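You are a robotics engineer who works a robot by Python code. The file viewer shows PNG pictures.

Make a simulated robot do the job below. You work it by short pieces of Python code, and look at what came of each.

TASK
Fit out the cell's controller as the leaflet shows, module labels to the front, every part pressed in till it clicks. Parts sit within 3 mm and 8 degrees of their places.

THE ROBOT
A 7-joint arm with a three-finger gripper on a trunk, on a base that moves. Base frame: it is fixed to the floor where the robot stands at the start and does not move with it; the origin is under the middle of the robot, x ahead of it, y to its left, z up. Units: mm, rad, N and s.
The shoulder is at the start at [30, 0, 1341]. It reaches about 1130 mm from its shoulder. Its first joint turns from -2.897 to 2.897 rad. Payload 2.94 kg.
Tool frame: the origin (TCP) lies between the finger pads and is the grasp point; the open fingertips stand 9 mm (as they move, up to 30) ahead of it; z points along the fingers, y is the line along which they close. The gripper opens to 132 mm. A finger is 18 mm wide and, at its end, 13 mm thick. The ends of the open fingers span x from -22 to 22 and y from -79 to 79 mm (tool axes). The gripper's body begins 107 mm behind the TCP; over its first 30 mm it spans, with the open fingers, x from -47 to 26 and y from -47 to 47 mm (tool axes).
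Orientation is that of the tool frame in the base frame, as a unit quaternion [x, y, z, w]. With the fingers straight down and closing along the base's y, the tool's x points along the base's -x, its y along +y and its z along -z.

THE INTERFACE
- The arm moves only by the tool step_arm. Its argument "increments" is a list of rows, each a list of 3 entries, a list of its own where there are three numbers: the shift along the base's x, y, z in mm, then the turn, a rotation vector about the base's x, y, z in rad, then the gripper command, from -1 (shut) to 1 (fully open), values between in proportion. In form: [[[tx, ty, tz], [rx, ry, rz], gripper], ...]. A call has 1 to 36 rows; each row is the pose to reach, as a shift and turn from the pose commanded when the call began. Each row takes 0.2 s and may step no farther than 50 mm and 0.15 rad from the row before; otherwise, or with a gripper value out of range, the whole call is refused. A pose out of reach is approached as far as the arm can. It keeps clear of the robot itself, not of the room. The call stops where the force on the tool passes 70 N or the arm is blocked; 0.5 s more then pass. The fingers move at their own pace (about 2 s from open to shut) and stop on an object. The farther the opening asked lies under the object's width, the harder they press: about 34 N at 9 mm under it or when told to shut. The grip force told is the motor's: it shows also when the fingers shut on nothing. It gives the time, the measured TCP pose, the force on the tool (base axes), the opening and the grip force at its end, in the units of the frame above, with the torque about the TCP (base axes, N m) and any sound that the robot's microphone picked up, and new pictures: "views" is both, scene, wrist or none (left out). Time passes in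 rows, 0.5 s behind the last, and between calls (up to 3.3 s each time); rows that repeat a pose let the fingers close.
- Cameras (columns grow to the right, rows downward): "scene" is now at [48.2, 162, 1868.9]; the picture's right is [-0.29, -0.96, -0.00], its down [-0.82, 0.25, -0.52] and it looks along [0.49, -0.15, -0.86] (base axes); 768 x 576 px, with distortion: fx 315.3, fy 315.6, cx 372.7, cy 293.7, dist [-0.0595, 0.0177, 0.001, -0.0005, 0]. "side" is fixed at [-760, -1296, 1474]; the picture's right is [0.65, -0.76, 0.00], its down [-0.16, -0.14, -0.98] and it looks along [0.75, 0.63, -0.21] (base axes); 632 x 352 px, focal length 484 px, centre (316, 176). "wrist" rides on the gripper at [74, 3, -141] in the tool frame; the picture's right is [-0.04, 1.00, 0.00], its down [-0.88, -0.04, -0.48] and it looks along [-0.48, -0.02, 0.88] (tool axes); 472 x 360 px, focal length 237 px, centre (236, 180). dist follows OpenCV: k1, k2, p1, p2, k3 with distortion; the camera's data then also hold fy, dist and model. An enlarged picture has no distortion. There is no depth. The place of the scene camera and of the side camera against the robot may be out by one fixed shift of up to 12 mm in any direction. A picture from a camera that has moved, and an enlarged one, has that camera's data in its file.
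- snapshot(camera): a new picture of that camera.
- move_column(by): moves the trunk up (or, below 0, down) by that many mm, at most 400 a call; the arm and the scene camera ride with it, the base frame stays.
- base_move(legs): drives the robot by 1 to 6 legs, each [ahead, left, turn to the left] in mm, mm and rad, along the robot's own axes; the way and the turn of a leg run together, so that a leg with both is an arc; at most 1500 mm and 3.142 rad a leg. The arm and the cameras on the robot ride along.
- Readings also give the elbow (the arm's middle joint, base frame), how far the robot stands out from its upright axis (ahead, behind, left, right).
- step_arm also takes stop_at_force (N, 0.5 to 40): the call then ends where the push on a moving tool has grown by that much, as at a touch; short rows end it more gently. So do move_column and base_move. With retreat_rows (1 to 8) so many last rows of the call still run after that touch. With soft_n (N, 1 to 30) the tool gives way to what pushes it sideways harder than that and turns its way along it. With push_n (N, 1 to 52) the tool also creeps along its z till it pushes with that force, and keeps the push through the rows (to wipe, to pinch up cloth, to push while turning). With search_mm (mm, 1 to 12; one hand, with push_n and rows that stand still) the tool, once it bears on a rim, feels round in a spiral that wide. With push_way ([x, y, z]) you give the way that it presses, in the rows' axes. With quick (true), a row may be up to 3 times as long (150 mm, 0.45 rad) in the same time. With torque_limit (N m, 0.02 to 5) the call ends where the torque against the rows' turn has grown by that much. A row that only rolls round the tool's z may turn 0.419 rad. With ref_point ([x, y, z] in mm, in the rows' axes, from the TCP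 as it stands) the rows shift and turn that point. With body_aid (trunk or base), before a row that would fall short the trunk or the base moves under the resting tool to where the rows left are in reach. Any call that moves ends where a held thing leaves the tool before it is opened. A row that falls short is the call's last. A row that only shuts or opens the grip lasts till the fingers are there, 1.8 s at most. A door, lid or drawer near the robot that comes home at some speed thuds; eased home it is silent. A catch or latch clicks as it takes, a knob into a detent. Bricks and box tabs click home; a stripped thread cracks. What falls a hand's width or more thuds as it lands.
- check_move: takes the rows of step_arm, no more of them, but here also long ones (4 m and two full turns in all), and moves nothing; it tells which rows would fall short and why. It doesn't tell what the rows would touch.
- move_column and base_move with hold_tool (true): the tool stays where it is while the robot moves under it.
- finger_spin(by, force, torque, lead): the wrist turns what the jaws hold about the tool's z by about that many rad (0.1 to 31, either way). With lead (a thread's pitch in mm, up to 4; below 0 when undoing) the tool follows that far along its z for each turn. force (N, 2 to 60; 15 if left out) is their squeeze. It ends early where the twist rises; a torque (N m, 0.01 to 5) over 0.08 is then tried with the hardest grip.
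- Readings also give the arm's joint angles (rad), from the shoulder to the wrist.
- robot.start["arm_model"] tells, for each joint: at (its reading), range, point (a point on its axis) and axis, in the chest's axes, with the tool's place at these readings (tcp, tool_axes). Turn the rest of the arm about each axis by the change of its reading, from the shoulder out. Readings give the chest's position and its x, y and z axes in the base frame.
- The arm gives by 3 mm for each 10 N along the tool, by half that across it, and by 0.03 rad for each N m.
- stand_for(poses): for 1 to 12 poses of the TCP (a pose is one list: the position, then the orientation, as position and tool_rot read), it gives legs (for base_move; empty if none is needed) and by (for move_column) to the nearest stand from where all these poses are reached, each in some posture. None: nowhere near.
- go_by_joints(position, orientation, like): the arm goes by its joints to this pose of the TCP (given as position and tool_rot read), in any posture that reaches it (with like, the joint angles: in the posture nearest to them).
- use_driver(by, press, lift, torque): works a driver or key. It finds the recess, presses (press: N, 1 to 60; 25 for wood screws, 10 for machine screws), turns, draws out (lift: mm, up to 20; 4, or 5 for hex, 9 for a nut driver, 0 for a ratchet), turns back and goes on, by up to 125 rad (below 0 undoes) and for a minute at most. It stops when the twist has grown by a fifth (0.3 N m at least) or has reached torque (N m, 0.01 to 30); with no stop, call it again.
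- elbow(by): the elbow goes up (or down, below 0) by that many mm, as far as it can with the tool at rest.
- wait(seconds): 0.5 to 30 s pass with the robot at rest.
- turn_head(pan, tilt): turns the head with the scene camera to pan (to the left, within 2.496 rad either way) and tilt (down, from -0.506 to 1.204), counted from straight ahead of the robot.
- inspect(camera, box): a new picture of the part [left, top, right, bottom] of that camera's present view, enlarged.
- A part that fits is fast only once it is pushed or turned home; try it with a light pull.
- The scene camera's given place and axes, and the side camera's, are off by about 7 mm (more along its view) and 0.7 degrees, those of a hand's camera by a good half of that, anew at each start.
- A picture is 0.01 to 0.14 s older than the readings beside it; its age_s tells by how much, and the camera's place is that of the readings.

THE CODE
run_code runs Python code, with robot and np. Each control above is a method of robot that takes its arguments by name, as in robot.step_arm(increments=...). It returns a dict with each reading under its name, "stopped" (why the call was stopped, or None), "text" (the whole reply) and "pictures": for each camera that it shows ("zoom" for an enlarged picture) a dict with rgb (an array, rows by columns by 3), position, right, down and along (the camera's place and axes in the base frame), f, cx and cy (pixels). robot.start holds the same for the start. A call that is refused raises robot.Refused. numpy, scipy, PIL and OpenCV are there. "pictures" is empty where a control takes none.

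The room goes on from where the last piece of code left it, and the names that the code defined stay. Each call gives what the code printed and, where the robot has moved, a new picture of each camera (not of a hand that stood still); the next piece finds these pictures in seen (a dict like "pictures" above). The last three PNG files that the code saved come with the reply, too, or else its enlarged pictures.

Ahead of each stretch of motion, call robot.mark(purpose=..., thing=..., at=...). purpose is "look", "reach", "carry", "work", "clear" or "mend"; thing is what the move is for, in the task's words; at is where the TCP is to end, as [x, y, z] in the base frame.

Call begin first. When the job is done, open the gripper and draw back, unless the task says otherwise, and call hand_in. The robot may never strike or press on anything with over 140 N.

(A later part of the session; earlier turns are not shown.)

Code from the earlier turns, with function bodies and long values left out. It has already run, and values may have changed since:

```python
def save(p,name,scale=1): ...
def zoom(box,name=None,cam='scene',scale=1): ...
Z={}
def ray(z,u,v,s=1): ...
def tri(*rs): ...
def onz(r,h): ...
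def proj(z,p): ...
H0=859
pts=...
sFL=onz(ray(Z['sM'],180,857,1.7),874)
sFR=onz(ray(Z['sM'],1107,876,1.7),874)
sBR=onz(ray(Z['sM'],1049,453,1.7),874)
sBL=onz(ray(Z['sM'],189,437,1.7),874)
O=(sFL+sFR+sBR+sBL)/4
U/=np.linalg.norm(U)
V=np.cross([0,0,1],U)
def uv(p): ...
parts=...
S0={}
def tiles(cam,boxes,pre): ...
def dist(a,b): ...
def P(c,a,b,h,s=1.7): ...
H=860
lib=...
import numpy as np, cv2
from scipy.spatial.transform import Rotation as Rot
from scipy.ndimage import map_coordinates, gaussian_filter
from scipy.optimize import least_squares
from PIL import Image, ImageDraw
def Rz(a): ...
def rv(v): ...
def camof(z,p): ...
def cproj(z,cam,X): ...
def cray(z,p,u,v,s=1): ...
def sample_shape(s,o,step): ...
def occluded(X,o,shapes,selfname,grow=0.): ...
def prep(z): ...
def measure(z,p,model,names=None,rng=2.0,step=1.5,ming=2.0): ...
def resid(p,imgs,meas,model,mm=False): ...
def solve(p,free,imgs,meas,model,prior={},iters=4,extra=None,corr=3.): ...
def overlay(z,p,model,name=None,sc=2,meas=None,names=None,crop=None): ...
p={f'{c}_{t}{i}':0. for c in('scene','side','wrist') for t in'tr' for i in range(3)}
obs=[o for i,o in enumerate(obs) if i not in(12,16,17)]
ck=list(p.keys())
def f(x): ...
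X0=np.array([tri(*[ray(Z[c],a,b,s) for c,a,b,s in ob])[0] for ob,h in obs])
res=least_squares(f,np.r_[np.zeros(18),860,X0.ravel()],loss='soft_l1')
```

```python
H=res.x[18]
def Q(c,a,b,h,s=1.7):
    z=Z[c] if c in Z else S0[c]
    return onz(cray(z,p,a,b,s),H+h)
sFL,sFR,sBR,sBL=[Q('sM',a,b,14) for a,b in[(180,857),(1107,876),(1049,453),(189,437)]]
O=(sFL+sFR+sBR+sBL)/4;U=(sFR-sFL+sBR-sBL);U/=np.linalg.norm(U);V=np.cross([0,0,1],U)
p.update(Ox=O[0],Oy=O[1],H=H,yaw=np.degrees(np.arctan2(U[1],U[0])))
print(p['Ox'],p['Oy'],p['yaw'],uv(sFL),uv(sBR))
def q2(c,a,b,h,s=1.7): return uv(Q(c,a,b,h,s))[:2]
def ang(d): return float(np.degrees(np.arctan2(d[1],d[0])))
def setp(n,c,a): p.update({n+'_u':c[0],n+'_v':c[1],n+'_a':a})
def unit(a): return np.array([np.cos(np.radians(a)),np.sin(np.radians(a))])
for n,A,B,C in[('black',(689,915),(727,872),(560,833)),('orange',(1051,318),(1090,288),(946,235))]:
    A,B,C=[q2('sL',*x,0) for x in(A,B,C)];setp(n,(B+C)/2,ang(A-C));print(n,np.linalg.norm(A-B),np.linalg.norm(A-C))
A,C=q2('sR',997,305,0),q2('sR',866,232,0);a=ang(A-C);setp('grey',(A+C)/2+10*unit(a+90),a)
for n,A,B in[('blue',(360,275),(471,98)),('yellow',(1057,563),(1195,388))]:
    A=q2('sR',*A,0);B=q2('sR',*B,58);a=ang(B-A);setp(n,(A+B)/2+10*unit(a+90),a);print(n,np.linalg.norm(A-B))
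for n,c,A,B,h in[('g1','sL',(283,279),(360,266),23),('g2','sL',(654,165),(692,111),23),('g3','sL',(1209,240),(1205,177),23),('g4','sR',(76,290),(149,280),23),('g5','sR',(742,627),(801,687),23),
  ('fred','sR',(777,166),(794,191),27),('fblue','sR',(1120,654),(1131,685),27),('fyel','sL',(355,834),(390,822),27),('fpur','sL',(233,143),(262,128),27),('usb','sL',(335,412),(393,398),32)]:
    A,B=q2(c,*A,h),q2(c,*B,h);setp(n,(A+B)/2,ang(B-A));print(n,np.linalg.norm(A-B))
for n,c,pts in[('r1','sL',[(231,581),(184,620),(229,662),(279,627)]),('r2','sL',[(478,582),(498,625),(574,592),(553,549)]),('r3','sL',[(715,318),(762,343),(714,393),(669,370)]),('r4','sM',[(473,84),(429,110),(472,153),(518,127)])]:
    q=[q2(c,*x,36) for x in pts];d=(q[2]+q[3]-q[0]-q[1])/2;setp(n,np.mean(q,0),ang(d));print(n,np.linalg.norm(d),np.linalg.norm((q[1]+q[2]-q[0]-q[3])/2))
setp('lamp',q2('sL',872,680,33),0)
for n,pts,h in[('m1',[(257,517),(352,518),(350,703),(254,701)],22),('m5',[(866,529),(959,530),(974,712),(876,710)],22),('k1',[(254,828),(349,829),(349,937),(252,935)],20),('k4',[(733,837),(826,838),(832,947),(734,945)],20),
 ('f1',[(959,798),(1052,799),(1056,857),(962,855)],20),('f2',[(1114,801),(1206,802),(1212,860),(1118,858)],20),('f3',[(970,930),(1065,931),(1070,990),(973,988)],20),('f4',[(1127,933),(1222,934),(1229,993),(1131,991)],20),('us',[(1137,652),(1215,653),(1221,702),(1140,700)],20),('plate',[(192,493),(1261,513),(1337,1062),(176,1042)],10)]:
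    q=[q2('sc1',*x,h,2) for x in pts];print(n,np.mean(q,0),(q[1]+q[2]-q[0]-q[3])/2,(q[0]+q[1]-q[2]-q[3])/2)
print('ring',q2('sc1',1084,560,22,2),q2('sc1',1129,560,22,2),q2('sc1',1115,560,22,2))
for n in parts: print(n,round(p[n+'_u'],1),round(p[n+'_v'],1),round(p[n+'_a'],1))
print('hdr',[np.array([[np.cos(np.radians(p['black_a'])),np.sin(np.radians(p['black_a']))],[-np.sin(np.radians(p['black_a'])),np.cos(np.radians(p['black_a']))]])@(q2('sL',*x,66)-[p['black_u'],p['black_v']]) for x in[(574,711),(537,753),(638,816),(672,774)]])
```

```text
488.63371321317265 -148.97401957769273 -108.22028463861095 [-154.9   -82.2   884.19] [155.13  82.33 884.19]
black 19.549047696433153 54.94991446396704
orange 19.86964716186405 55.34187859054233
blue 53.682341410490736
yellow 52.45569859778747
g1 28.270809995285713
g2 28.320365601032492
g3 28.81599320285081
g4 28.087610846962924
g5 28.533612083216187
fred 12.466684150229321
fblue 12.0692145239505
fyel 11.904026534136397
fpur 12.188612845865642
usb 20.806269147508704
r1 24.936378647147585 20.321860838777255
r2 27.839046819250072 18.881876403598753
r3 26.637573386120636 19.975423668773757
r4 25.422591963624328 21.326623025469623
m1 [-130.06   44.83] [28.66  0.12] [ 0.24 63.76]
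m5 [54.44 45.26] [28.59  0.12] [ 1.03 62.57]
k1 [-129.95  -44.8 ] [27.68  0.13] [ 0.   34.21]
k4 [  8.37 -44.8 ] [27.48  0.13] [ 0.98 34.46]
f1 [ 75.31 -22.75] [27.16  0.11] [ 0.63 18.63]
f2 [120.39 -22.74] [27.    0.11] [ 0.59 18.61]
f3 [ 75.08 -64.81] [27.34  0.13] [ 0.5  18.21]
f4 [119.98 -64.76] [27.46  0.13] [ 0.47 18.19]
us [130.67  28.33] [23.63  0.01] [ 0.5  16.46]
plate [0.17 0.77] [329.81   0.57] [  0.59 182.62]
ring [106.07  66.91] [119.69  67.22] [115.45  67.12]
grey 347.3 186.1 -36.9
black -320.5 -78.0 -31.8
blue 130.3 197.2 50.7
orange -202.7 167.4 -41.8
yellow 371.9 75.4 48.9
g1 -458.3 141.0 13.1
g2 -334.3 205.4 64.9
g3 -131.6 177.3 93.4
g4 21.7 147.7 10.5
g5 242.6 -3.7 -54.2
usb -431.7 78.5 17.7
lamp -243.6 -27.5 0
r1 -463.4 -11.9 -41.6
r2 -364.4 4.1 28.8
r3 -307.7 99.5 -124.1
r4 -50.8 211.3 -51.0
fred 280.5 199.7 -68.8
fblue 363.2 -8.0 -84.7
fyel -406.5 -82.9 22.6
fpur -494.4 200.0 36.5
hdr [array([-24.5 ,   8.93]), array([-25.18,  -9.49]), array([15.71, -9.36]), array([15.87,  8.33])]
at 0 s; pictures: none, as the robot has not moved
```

```python
MODS=['grey','black','blue','orange','yellow'];PLUGS=['g1','g2','g3','g4','g5'];RELS=['r1','r2','r3','r4'];FUSES=['fred','fblue','fyel','fpur']
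ALL=MODS+PLUGS+['usb','lamp']+RELS+FUSES
p.update(mL=55.,mW=20.,mH=58.,hL=41.,hW=18.,hH=8.,hX=-4.7,gL=35.,gW=11.,gH=23.,rL=27.,rW=20.,rH=36.,rB=7.,fL=20.,fW=11.,fH=27.,uL=21.,uW=13.,uH=32.,ul=18.,uw=10.,uh=12.,lR=8.,lH=33.,
 pL=330.,pW=184.,pH=10.,sm_a=28.,sm_b=63.,sm_h=12.,sk_a=27.5,sk_b=34.3,sk_h=10.,sf_a=27.2,sf_b=18.4,sf_h=10.,su_a=24.,su_b=16.5,su_h=10.,sl_r=13.5,sl_i=9.,sl_h=12.,sm_w=3.,sk_w=3.,sf_w=3.,su_w=2.5,h_w=2.5)
SOCK={**{f'm{i+1}':(-130+46*i,45,'sm') for i in range(5)},**{f'k{i+1}':(-130+46*i,-45,'sk') for i in range(4)},'f1':(75,-23,'sf'),'f2':(120,-23,'sf'),'f3':(75,-65,'sf'),'f4':(120,-65,'sf'),'us':(130,28,'su'),'ls':(105.5,66.5,'sl')}
for k,(a,b,_) in SOCK.items(): p[k+'_u']=float(a);p[k+'_v']=float(b)
for n in ALL: p[n+'_z']=0.;p[n+'_p']=0.;p[n+'_q']=0.
def bench(p): return np.array([p['Ox'],p['Oy'],p['H']]),Rz(np.radians(p['yaw']))
def part_shapes(n,p,c,R,S):
    def box(k,off,dim,bev=1.,kind='box',**kw): S[n+k]=dict(obj=n,c=c+R@np.array(off,float),R=R,h=np.array(dim,float)/2,bev=bev,kind=kind,**kw)
    if n in MODS:
        box('',[0,0,p['mH']/2],[p['mL'],p['mW'],p['mH']])
        box('_h',[p['hX'],0,p['mH']+p['hH']/2],[p['hL'],p['hW'],p['hH']],bev=.5,maxr=1.2)
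        box('_i',[p['hX'],0,p['mH']+p['hH']],[p['hL']-2*p['h_w'],p['hW']-2*p['h_w'],0],kind='rect',w=.4,maxr=1.2)
    elif n in PLUGS: box('',[0,0,p['gH']/2],[p['gL'],p['gW'],p['gH']])
    elif n in RELS: box('',[0,0,p['rH']/2],[p['rL'],p['rW'],p['rH']])
    elif n in FUSES: box('',[0,0,p['fH']/2],[p['fL'],p['fW'],p['fH']])
    elif n=='usb':
        box('',[0,0,(p['uH']+p['uh'])/2],[p['uL'],p['uW'],p['uH']-p['uh']],bev=2.,wc=0.)
        box('_b',[0,0,p['uh']/2],[p['ul'],p['uw'],p['uh']],bev=.5,wc=0.,maxr=1.2)
    elif n=='lamp': box('',[0,0,p['lH']/2],[2*p['lR'],2*p['lR'],p['lH']],kind='cyl')
def part_pose(n,p,sfx=''):
    o,B=bench(p);m=n+sfx
    return o+B@np.array([p[m+'_u'],p[m+'_v'],p[m+'_z']]),B@Rz(np.radians(p[m+'_a']))@rv(np.radians([p[m+'_q'],p[m+'_p'],0]))
STATES={None:{}}   # state -> {part: suffix | None(hidden)}
def model(p,z):
    o,B=bench(p);S={};st=STATES[z.get('state')]
    def box(k,obj,off,dim,bev=1.,kind='box',**kw): S[k]=dict(obj=obj,c=o+B@np.array(off,float),R=B,h=np.array(dim,float)/2,bev=bev,kind=kind,**kw)
    box('plate','plate',[0,0,p['pH']/2],[p['pL'],p['pW'],p['pH']],bev=1.5,flat=True,step=3,wb=.3,wc=0.1)
    for k,(_,_,t) in SOCK.items():
        a,b,h=p[k+'_u'],p[k+'_v'],p[t+'_h']
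        if t=='sl':
            box(k,k,[a,b,p['pH']+h/2],[2*p['sl_r'],2*p['sl_r'],h],kind='cyl',wc=0.1)
            box(k+'_i',k,[a,b,p['pH']+h],[2*p['sl_i'],2*p['sl_i'],0],kind='disc',w=.3,maxr=1.2)
        else:
            box(k,k,[a,b,p['pH']+h/2],[p[t+'_a'],p[t+'_b'],h],bev=.5,wc=0.15,maxr=1.5)
            box(k+'_i',k,[a,b,p['pH']+h],[p[t+'_a']-2*p[t+'_w'],p[t+'_b']-2*p[t+'_w'],0],kind='rect',w=.4,maxr=1.2)
    for n in ALL:
        sfx=st.get(n,'')
        if sfx is None: continue
        if sfx=='_hand':
            t,Rt=z['tool'];c=t+Rt@np.array([p[n+'_hx'],p[n+'_hy'],p[n+'_hz']]);R=Rt@rv(np.radians([p[n+'_hrx'],p[n+'_hry'],p[n+'_hrz']]))@HR[n]
            part_shapes(n,p,c,R,S)
        else: part_shapes(n,p,*part_pose(n,p,sfx),S)
    for i,s in enumerate(z.get('occ',[])): S[f'occ{i}']=dict(s,obj='hand',use=False)
    return S
HR={}
def finger_mask(z):
    im=np.asarray(z['rgb']).astype(int);R,G,Bc=im[...,0],im[...,1],im[...,2]
    m=((R>Bc+25)&(G>Bc+12)&(R<135)&(G<R)&(G>0.6*R)).astype(np.uint8)
    m=cv2.morphologyEx(m,cv2.MORPH_OPEN,np.ones((9,9),np.uint8))
    return cv2.dilate(m,np.ones((21,21),np.uint8))==0
for k in['wr2','wr3','wr4']: S0[k]['mask']=finger_mask(S0[k])
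IM0=list(S0.values())
camk=[k for k in p if k.split('_')[0] in('scene','side','wrist')]
prior={k:(0,(4 if k.startswith('wrist') else 8)*(0.7 if '_t' in k else 1)) for k in camk}
dimk=['mL','mW','mH','hL','hW','hH','hX','h_w','gL','gW','gH','rL','rW','rH','fL','fW','fH','uL','uW','uH','ul','uw','uh','lR','lH','pL','pW','pH','sm_a','sm_b','sm_h','sk_a','sk_b','sk_h','sf_a','sf_b','sf_h','su_a','su_b','su_h','sl_r','sl_i','sl_h','sm_w','sk_w','sf_w','su_w']
posek=[n+s for n in ALL for s in('_u','_v','_a') if n+s!='lamp_a']
sockk=[k+s for k in SOCK for s in('_u','_v')]
import time
t0=time.time()
for rng in(2.5,2.,1.3,1.):
    meas=[measure(z,p,model,rng=rng) for z in IM0]
    p,sd=solve(p,camk+['Ox','Oy','H','yaw']+dimk+posek+sockk,IM0,meas,model,prior,iters=2)
    r=resid(p,IM0,meas,model,True);print(len(r),np.median(abs(r)),time.time()-t0)
def show(ks,p_=None): print({k:round(float((p_ or p)[k]),2) for k in ks})
show(camk+['Ox','Oy','H','yaw']);show(['Ox','Oy','H','yaw'],sd);show(dimk);show(posek);show(sockk)
overlay(S0['sc0'],p,model,'a.png');overlay(S0['sc2'],p,model,'b.png');overlay(S0['sd0'],p,model,'c.png',2.5)
```

```text
22934 0.24165899090684162 2.637756109237671
23525 0.19058790960298028 5.465941429138184
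23271 0.1768275104604225 7.499384880065918
22405 0.1411698684733059 9.456788063049316
{'scene_t0': 9.45, 'scene_t1': -5.38, 'scene_t2': -0.4, 'scene_r0': -7.57, 'scene_r1': 2.77, 'scene_r2': -4.93, 'side_t0': -4.66, 'side_t1': -4.77, 'side_t2': -4.81, 'side_r0': -0.17, 'side_r1': -0.18, 'side_r2': -13.66, 'wrist_t0': 2.32, 'wrist_t1': -0.14, 'wrist_t2': 2.37, 'wrist_r0': 6.49, 'wrist_r1': -5.48, 'wrist_r2': -4.76, 'Ox': 486.74, 'Oy': -148.92, 'H': 867.23, 'yaw': -108.14}
{'Ox': 2.43, 'Oy': 2.45, 'H': 2.34, 'yaw': 0.15}
{'mL': 55.7, 'mW': 21.77, 'mH': 57.81, 'hL': 40.82, 'hW': 18.86, 'hH': 7.35, 'hX': -5.97, 'h_w': 2.19, 'gL': 33.82, 'gW': 11.88, 'gH': 23.87, 'rL': 27.68, 'rW': 20.76, 'rH': 35.77, 'fL': 19.78, 'fW': 11.73, 'fH': 27.9, 'uL': 21.2, 'uW': 11.68, 'uH': 31.81, 'ul': 17.66, 'uw': 9.94, 'uh': 12.02, 'lR': 8.87, 'lH': 33.66, 'pL': 329.57, 'pW': 183.14, 'pH': 11.97, 'sm_a': 28.73, 'sm_b': 63.17, 'sm_h': 11.65, 'sk_a': 27.78, 'sk_b': 35.19, 'sk_h': 9.56, 'sf_a': 26.9, 'sf_b': 18.83, 'sf_h': 9.99, 'su_a': 25.02, 'su_b': 17.15, 'su_h': 8.82, 'sl_r': 13.87, 'sl_i': 8.96, 'sl_h': 11.69, 'sm_w': 3.07, 'sk_w': 3.17, 'sf_w': 2.68, 'su_w': 2.89}
{'grey_u': 347.5, 'grey_v': 186.73, 'grey_a': -36.03, 'black_u': -320.41, 'black_v': -76.9, 'black_a': -32.73, 'blue_u': 130.2, 'blue_v': 197.44, 'blue_a': 50.57, 'orange_u': -202.38, 'orange_v': 168.87, 'orange_a': -42.71, 'yellow_u': 372.51, 'yellow_v': 76.87, 'yellow_a': 49.47, 'g1_u': -458.37, 'g1_v': 141.41, 'g1_a': 12.99, 'g2_u': -333.98, 'g2_v': 206.11, 'g2_a': 64.09, 'g3_u': -131.26, 'g3_v': 177.67, 'g3_a': 93.87, 'g4_u': 21.77, 'g4_v': 148.56, 'g4_a': 12.47, 'g5_u': 243.11, 'g5_v': -2.7, 'g5_a': -54.56, 'usb_u': -432.34, 'usb_v': 79.01, 'usb_a': 19.4, 'lamp_u': -243.73, 'lamp_v': -25.73, 'r1_u': -463.63, 'r1_v': -10.37, 'r1_a':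 -43.16, 'r2_u': -364.53, 'r2_v': 5.79, 'r2_a': 28.34, 'r3_u': -308.22, 'r3_v': 101.08, 'r3_a': -123.78, 'r4_u': -49.91, 'r4_v': 212.6, 'r4_a': -53.09, 'fred_u': 280.69, 'fred_v': 199.78, 'fred_a': -68.52, 'fblue_u': 363.71, 'fblue_v': -7.4, 'fblue_a': -84.41, 'fyel_u': -406.64, 'fyel_v': -82.37, 'fyel_a': 21.09, 'fpur_u': -493.73, 'fpur_v': 200.28, 'fpur_a': 37.34}
{'m1_u': -129.92, 'm1_v': 45.69, 'm2_u': -83.7, 'm2_v': 45.65, 'm3_u': -37.71, 'm3_v': 45.67, 'm4_u': 8.27, 'm4_v': 45.7, 'm5_u': 54.34, 'm5_v': 45.7, 'k1_u': -129.96, 'k1_v': -44.45, 'k2_u': -83.8, 'k2_v': -44.45, 'k3_u': -37.76, 'k3_v': -44.42, 'k4_u': 8.27, 'k4_v': -44.42, 'f1_u': 75.31, 'f1_v': -22.48, 'f2_u': 120.38, 'f2_v': -22.48, 'f3_u': 75.29, 'f3_v': -64.55, 'f4_u': 120.39, 'f4_v': -64.57, 'us_u': 130.63, 'us_v': 28.47, 'ls_u': 105.44, 'ls_v': 66.73}
at 0 s; pictures: a.png, b.png, c.png
```

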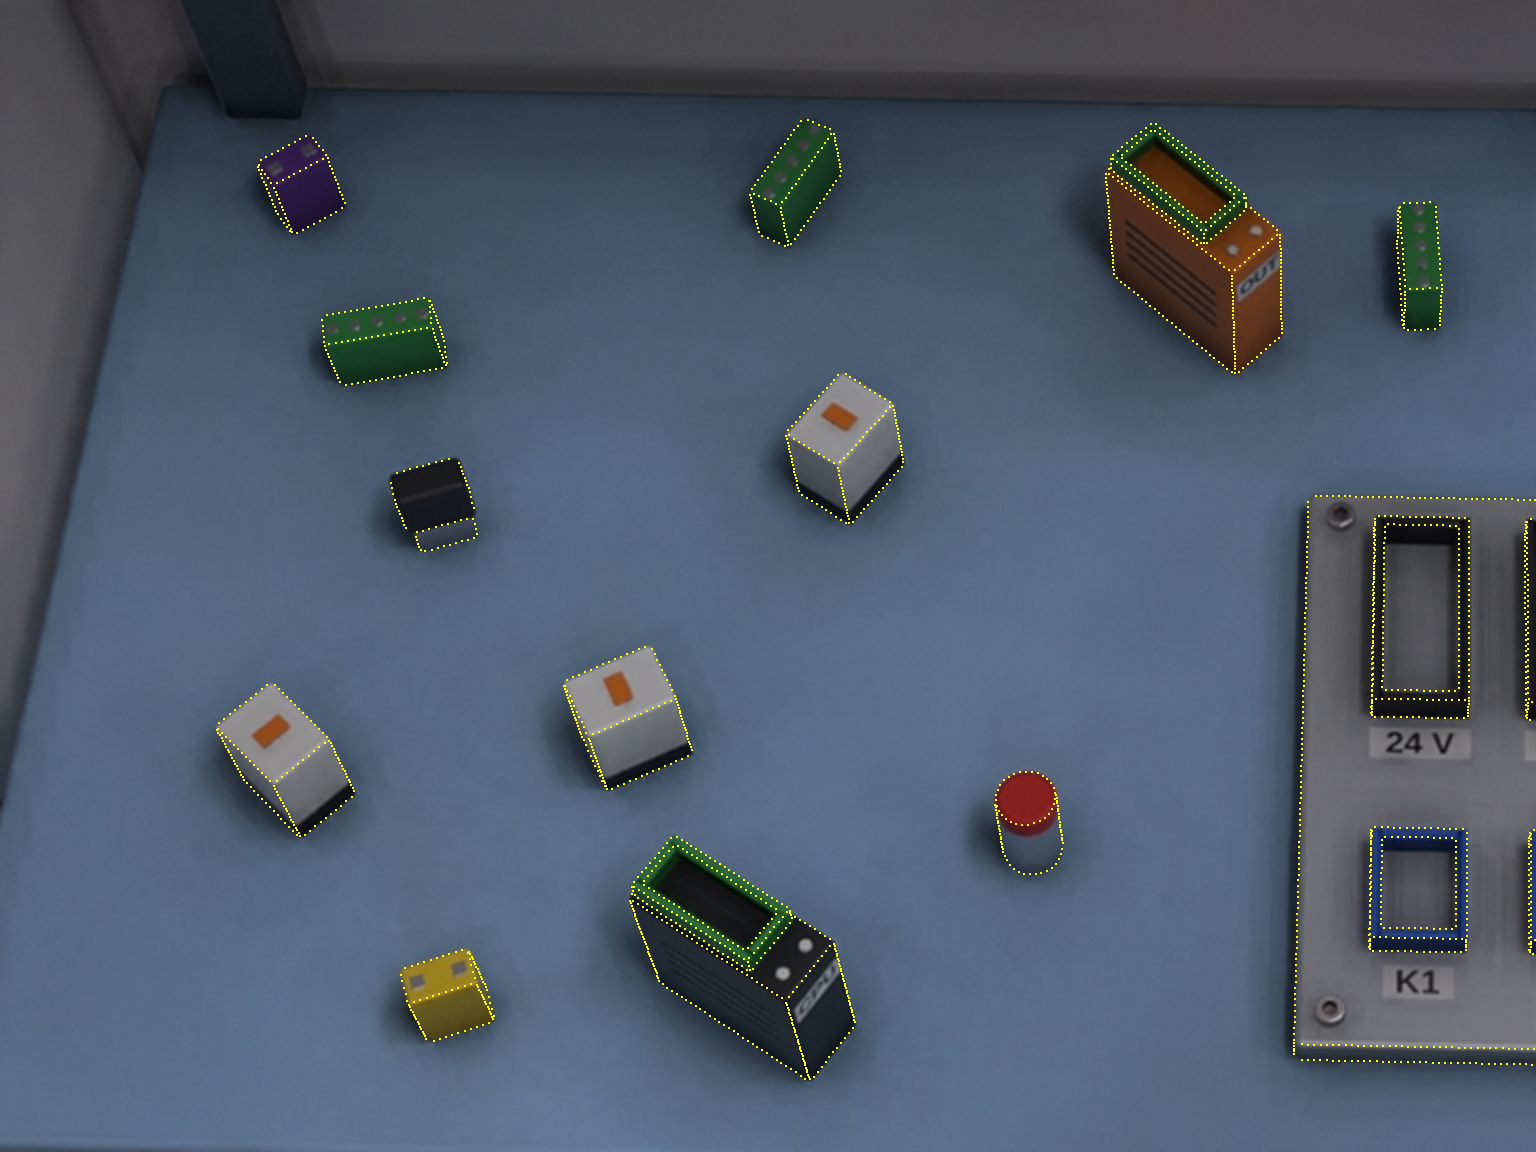

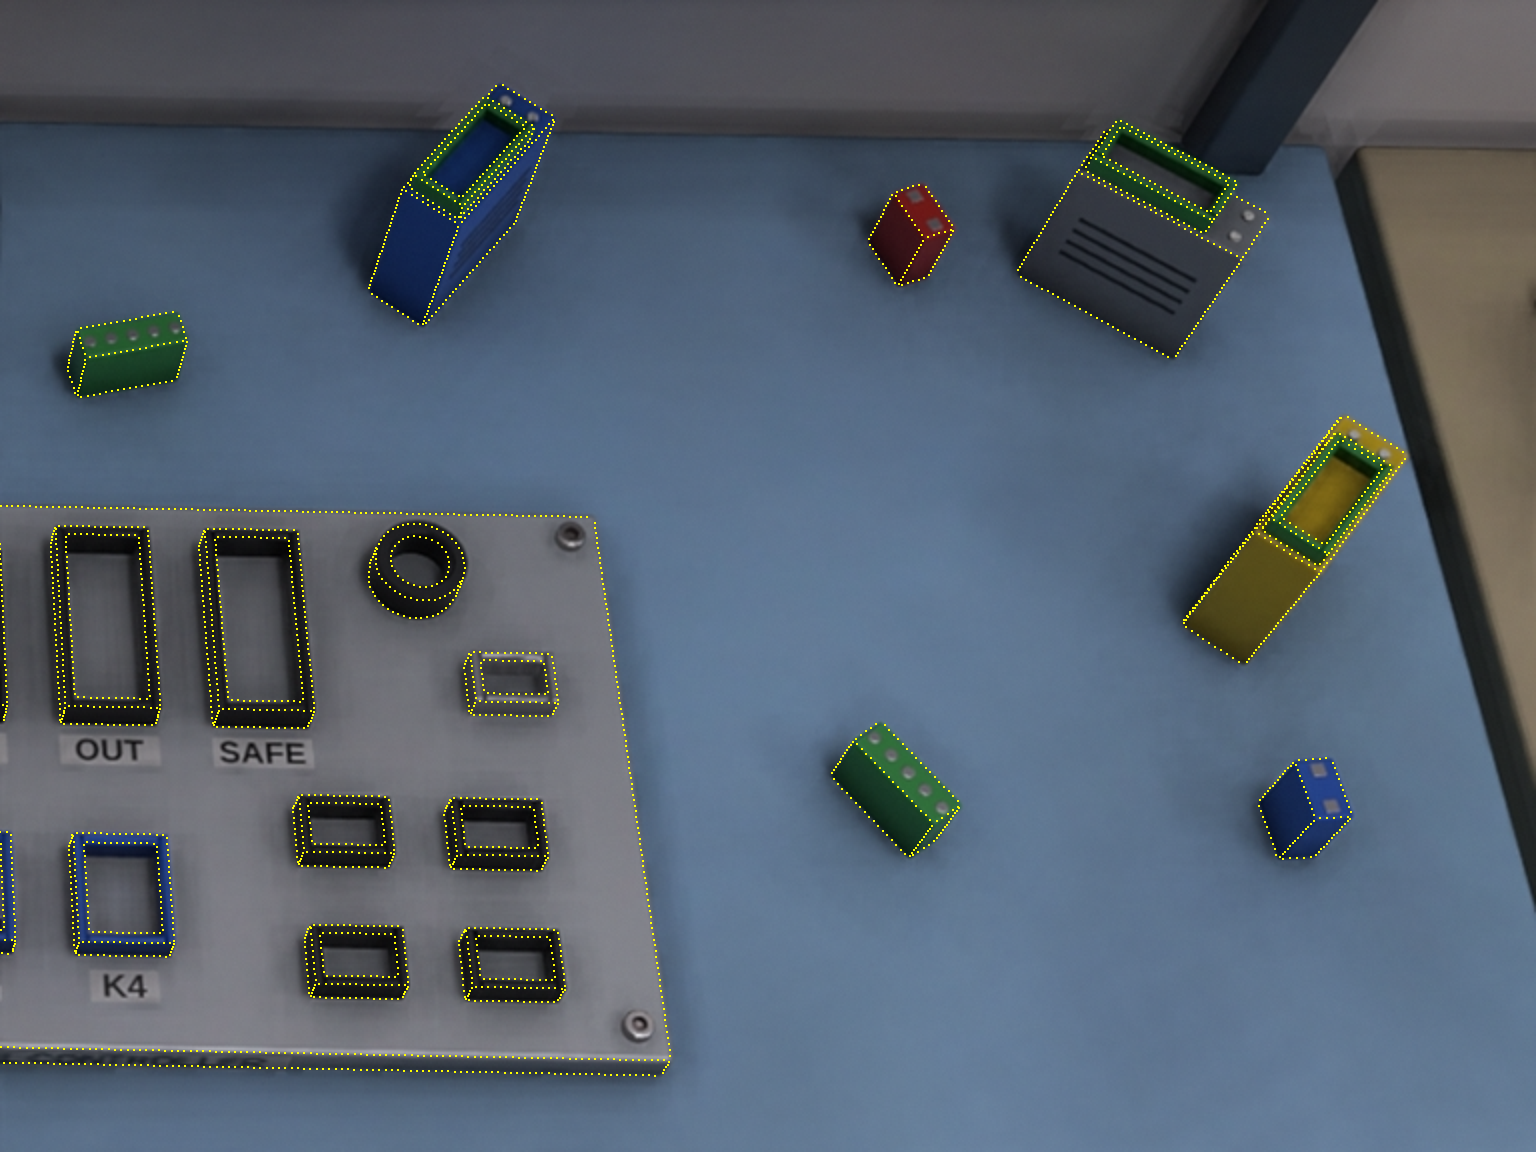

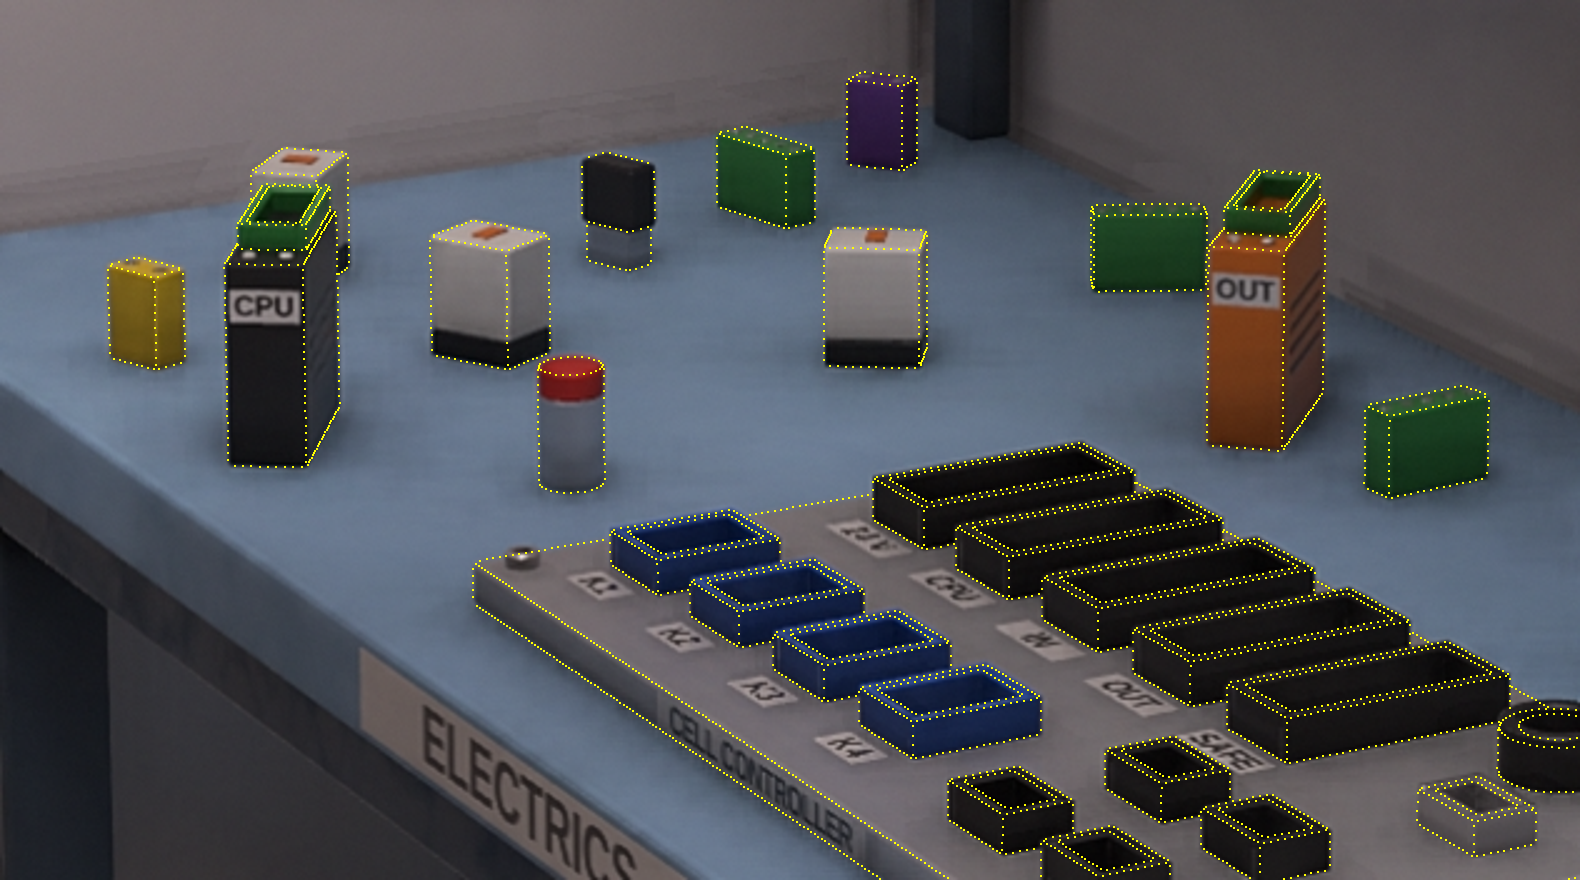

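```python
AM=robot.start['arm_model']
qa=np.array(AM['at']);AP=np.array(AM['point']);AX=np.array(AM['axis']);AX/=np.linalg.norm(AX,axis=1)[:,None];QR=np.array(AM['range'])
T0=np.array(AM['tcp']);TA=np.array(AM['tool_axes']).T
u_,_,vt=np.linalg.svd(TA);TA=u_@vt
CH={'p':np.array(robot.start['chest position']),'R':np.array(robot.start['chest axes']).T}
def fk(q,ch=None):
    ch=ch or CH
    R=ch['R'].copy();t=ch['p'].copy();pts=[];axs=[]
    for i in range(7):
        pts.append(t+R@AP[i]);axs.append(R@AX[i])
        Ri=rv(AX[i]*(q[i]-qa[i]));t=t+R@(AP[i]-Ri@AP[i]);R=R@Ri
    return t+R@T0,R@TA,np.array(pts),np.array(axs)
q0=np.array(robot.start['joint angles']);t,R,pts,axs=fk(q0);print(t,robot.start['position']);print(pts)
Z['sideA']=zoom([130,0,380,205],cam='side');Z['sideA']['cam']='side'
Z['sideG']=zoom([275,60,345,200],cam='side');Z['sideG']['cam']='side'
def draw(z,name,sc,segs=(),dots=(),circ=()):
    im=Image.fromarray(np.asarray(z['rgb']).astype(np.uint8));im=im.resize((int(im.width*sc),int(im.height*sc)),Image.BICUBIC);d=ImageDraw.Draw(im);cam=camof(z,p)
    for a,b in segs: d.line([tuple(cproj(z,cam,a)*sc),tuple(cproj(z,cam,b)*sc)],fill=(0,255,255))
    for a in dots:
        x,y=cproj(z,cam,a)*sc;d.ellipse([x-3,y-3,x+3,y+3],fill=(255,0,0))
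    for a,r in circ:
        x,y=cproj(z,cam,a)*sc;rr=r*z['f']/((a-cam[0])@cam[1][:,2])*sc;d.ellipse([x-rr,y-rr,x+rr,y+rr],outline=(0,255,0))
    im.save(name)
def boxsegs(c,R,lo,hi):
    import itertools
    cs=list(itertools.product(*zip(lo,hi)));o=[]
    for i,a in enumerate(cs):
        for b in cs[i+1:]:
            if sum(x!=y for x,y in zip(a,b))==1:o.append((c+R@np.array(a,float),c+R@np.array(b,float)))
    return o
tc=np.array(robot.start['position']);Rt=Rot.from_quat(robot.start['tool_rot']).as_matrix()
draw(Z['sideA'],'a.png',2.5,segs=list(zip(pts[:-1],pts[1:])),dots=list(pts)+[tc],circ=[(pts[5],45),(pts[4],45),(pts[3],55),(pts[2],55)])
draw(Z['sideG'],'b.png',3,segs=boxsegs(tc,Rt,[-22,66,-60],[22,79,9])+boxsegs(tc,Rt,[-9,-79,-60],[9,-66,9])+boxsegs(tc,Rt,[-47,-47,-165],[26,47,-107])+boxsegs(tc,Rt,[62,-15,-175],[105,20,-135]),dots=[tc,tc+Rt@[74,3,-141],tc+Rt@[0,0,-268]],circ=[(tc+Rt@[0,0,-268],45)])
Z['scG']=zoom([560,240,700,345],'c.png',scale=1.5)
for nm,pt in [('shelfFRb',tri(cray(Z['sShelfR'],p,868,350,1.5),cray(Z['side3'],p,793,226,2.5))[0]),('shelfFRt',tri(cray(Z['sShelfR'],p,891,322,1.5),cray(Z['side3'],p,793,203,2.5))[0]),('leafBR',tri(cray(Z['sShelfR'],p,763,288,1.5),cray(Z['side3'],p,757,176,2.5))[0])]:
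    o,B=bench(p);print(nm,(pt-o)@B)
```

```text
[ 183.23 -482.87 1182.93] [185.6, -484.5, 1179.3]
[[  29.1     0.26 1163.56]
 [  29.1     0.3  1341.56]
 [  41.43  -38.5  1561.42]
 [  88.87 -187.11 1726.96]
 [ 125.39 -301.37 1657.78]
 [ 183.02 -482.25 1450.93]
 [ 183.12 -482.42 1380.93]]
shelfFRb [432.51 108.1  331.5 ]
shelfFRt [432.18 107.88 344.23]
leafBR [391.53 116.71 350.54]
at 0 s; pictures: a.png, b.png, c.png
```

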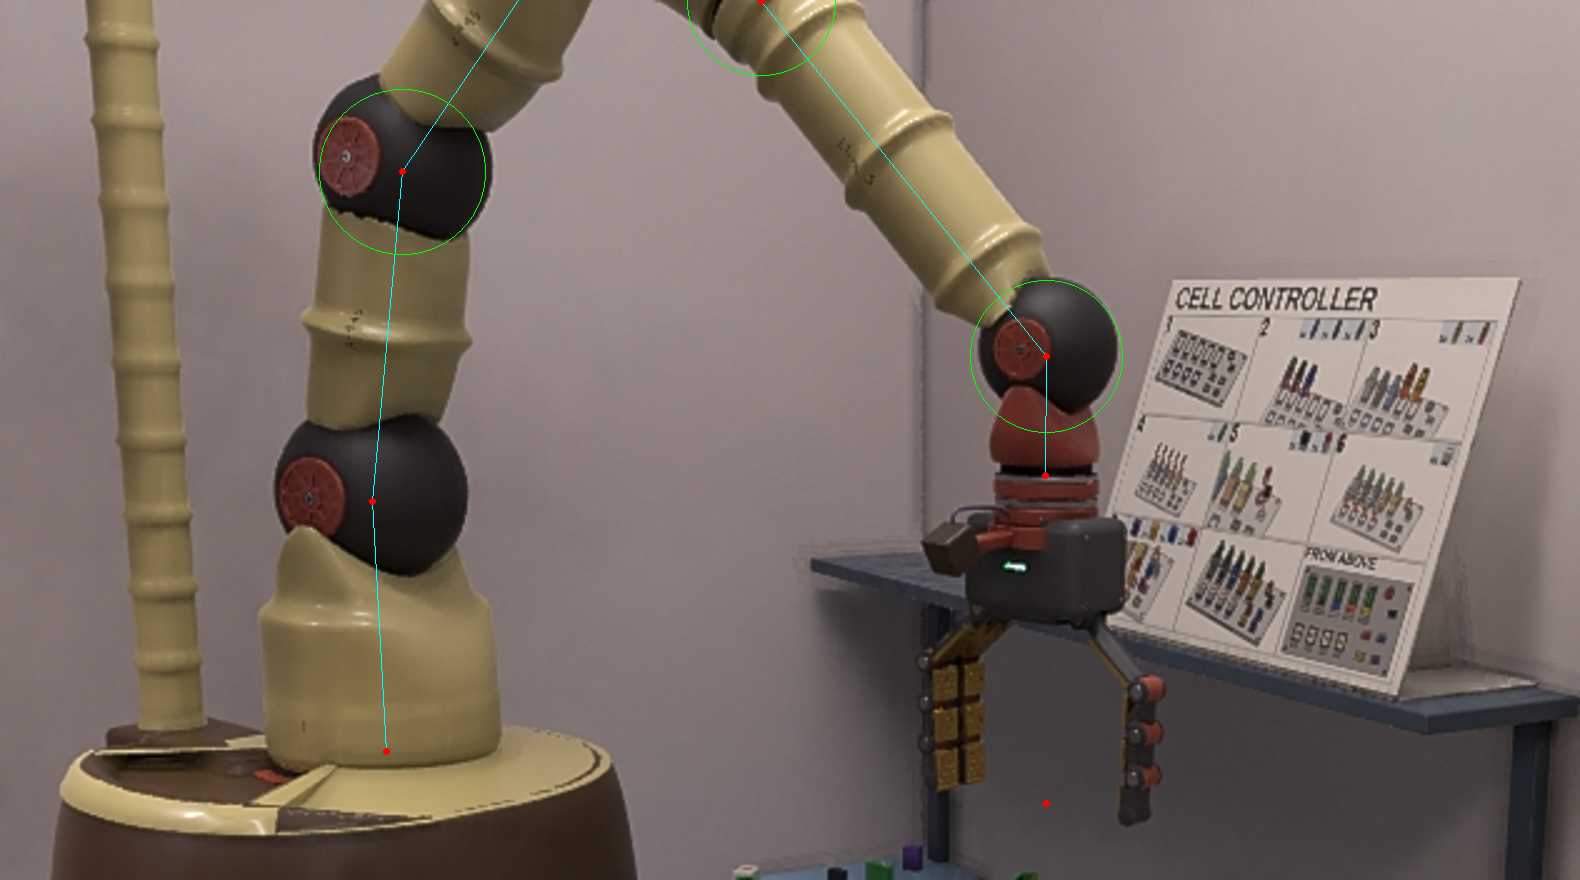

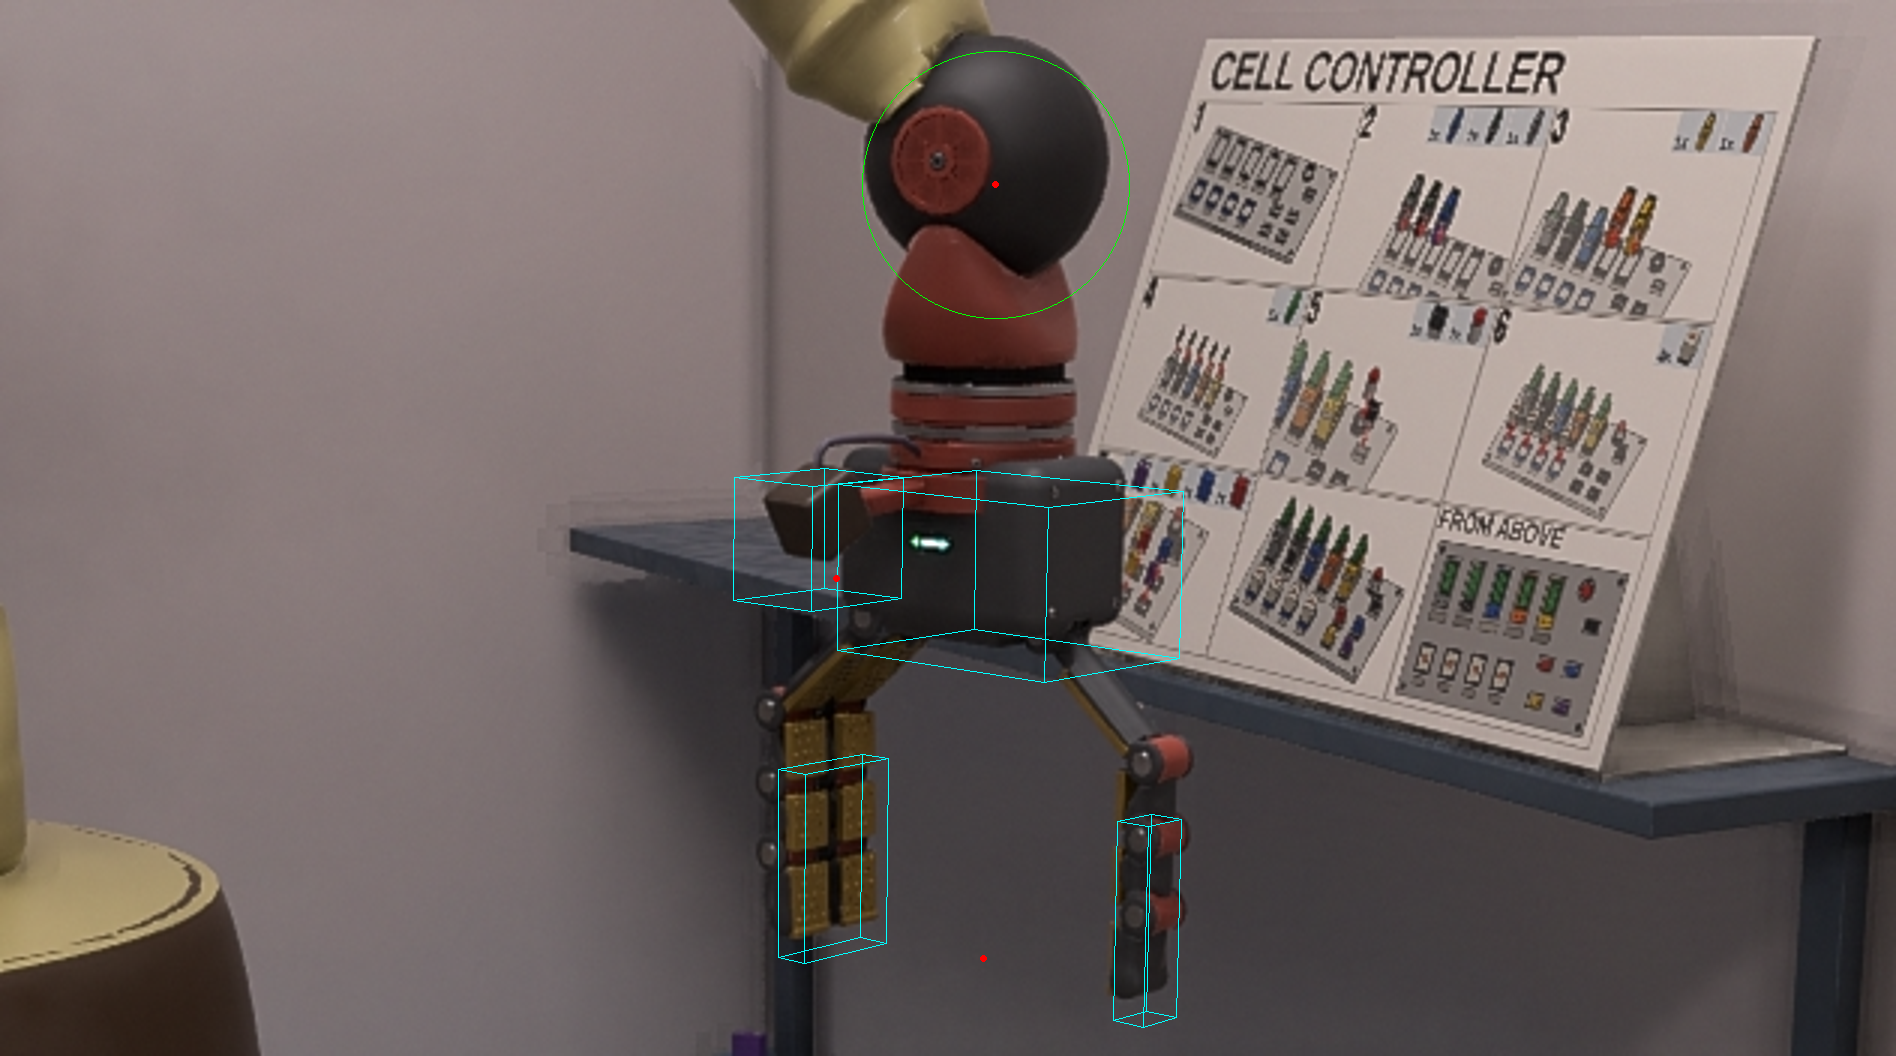

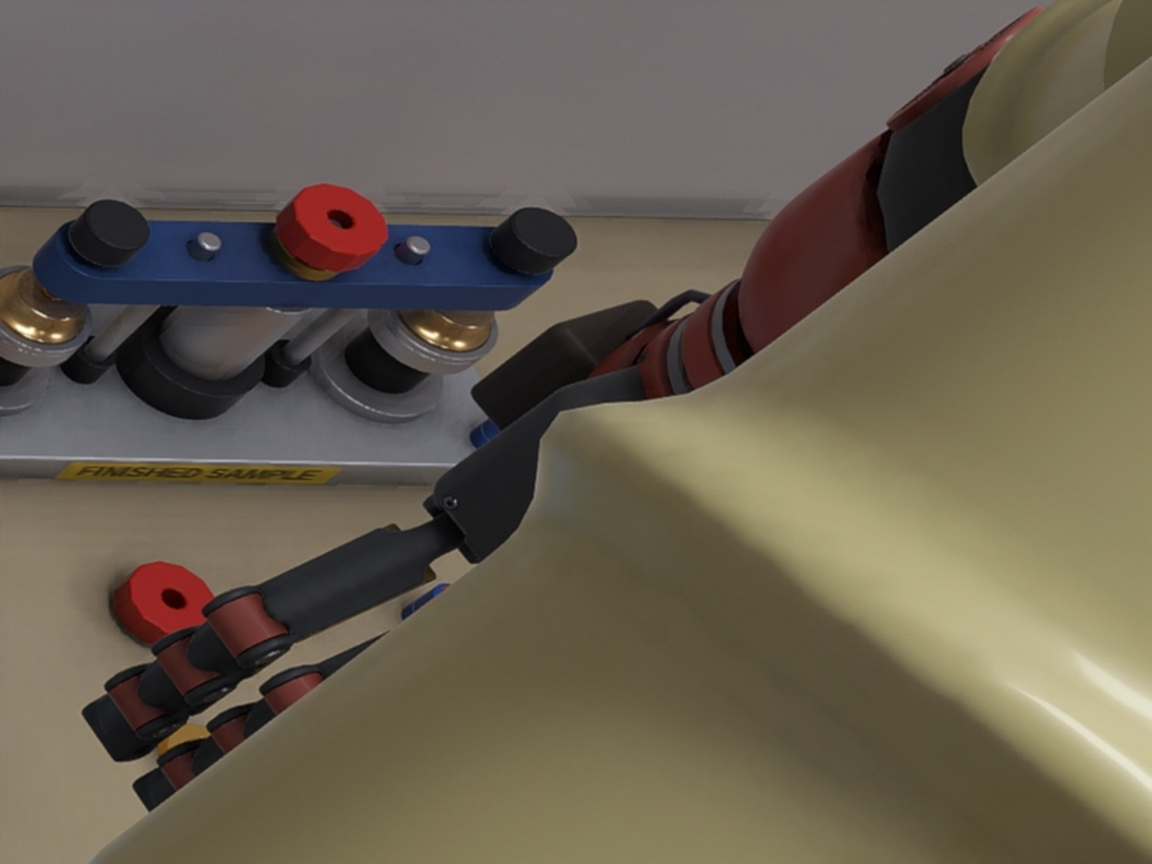

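```python
o,B=bench(p)
def b_(X): return (np.asarray(X)-o)@B
Z['corner']=zoom([150,0,330,300],'a.png',scale=1.3);Z['corner']['cam']='scene'
Z['nb']=zoom([520,250,640,340],'b.png',scale=1.5);Z['nb']['cam']='scene'
Z['nbs']=zoom([395,230,515,335],'c.png',cam='side',scale=2);Z['nbs']['cam']='side'
for nm,pt in{'BRtable':Q('sR',1125,126,0),'BLtable':Q('sL',138,74,0),'FLtable':Q('sL',0,975,0),'postR':Q('sR',1072,148,0),'postL':Q('sL',255,99,0),'postL2':Q('sL',192,99,0)}.items(): print(nm,b_(pt))
print('robot',b_([0,0,0]),'shoulder',b_([30,0,1341]))
```

```text
BRtable [430.15 246.67   2.96]
BLtable [-550.47  247.18    2.96]
FLtable [-529.43 -126.37    2.96]
postR [406.87 235.43   2.96]
postL [-502.72  236.06    2.96]
postL2 [-527.26  235.51    2.96]
robot [  10.03 -508.91 -867.23] shoulder [   0.69 -480.4   473.77]
at 0 s; pictures: a.png, b.png, c.png
```

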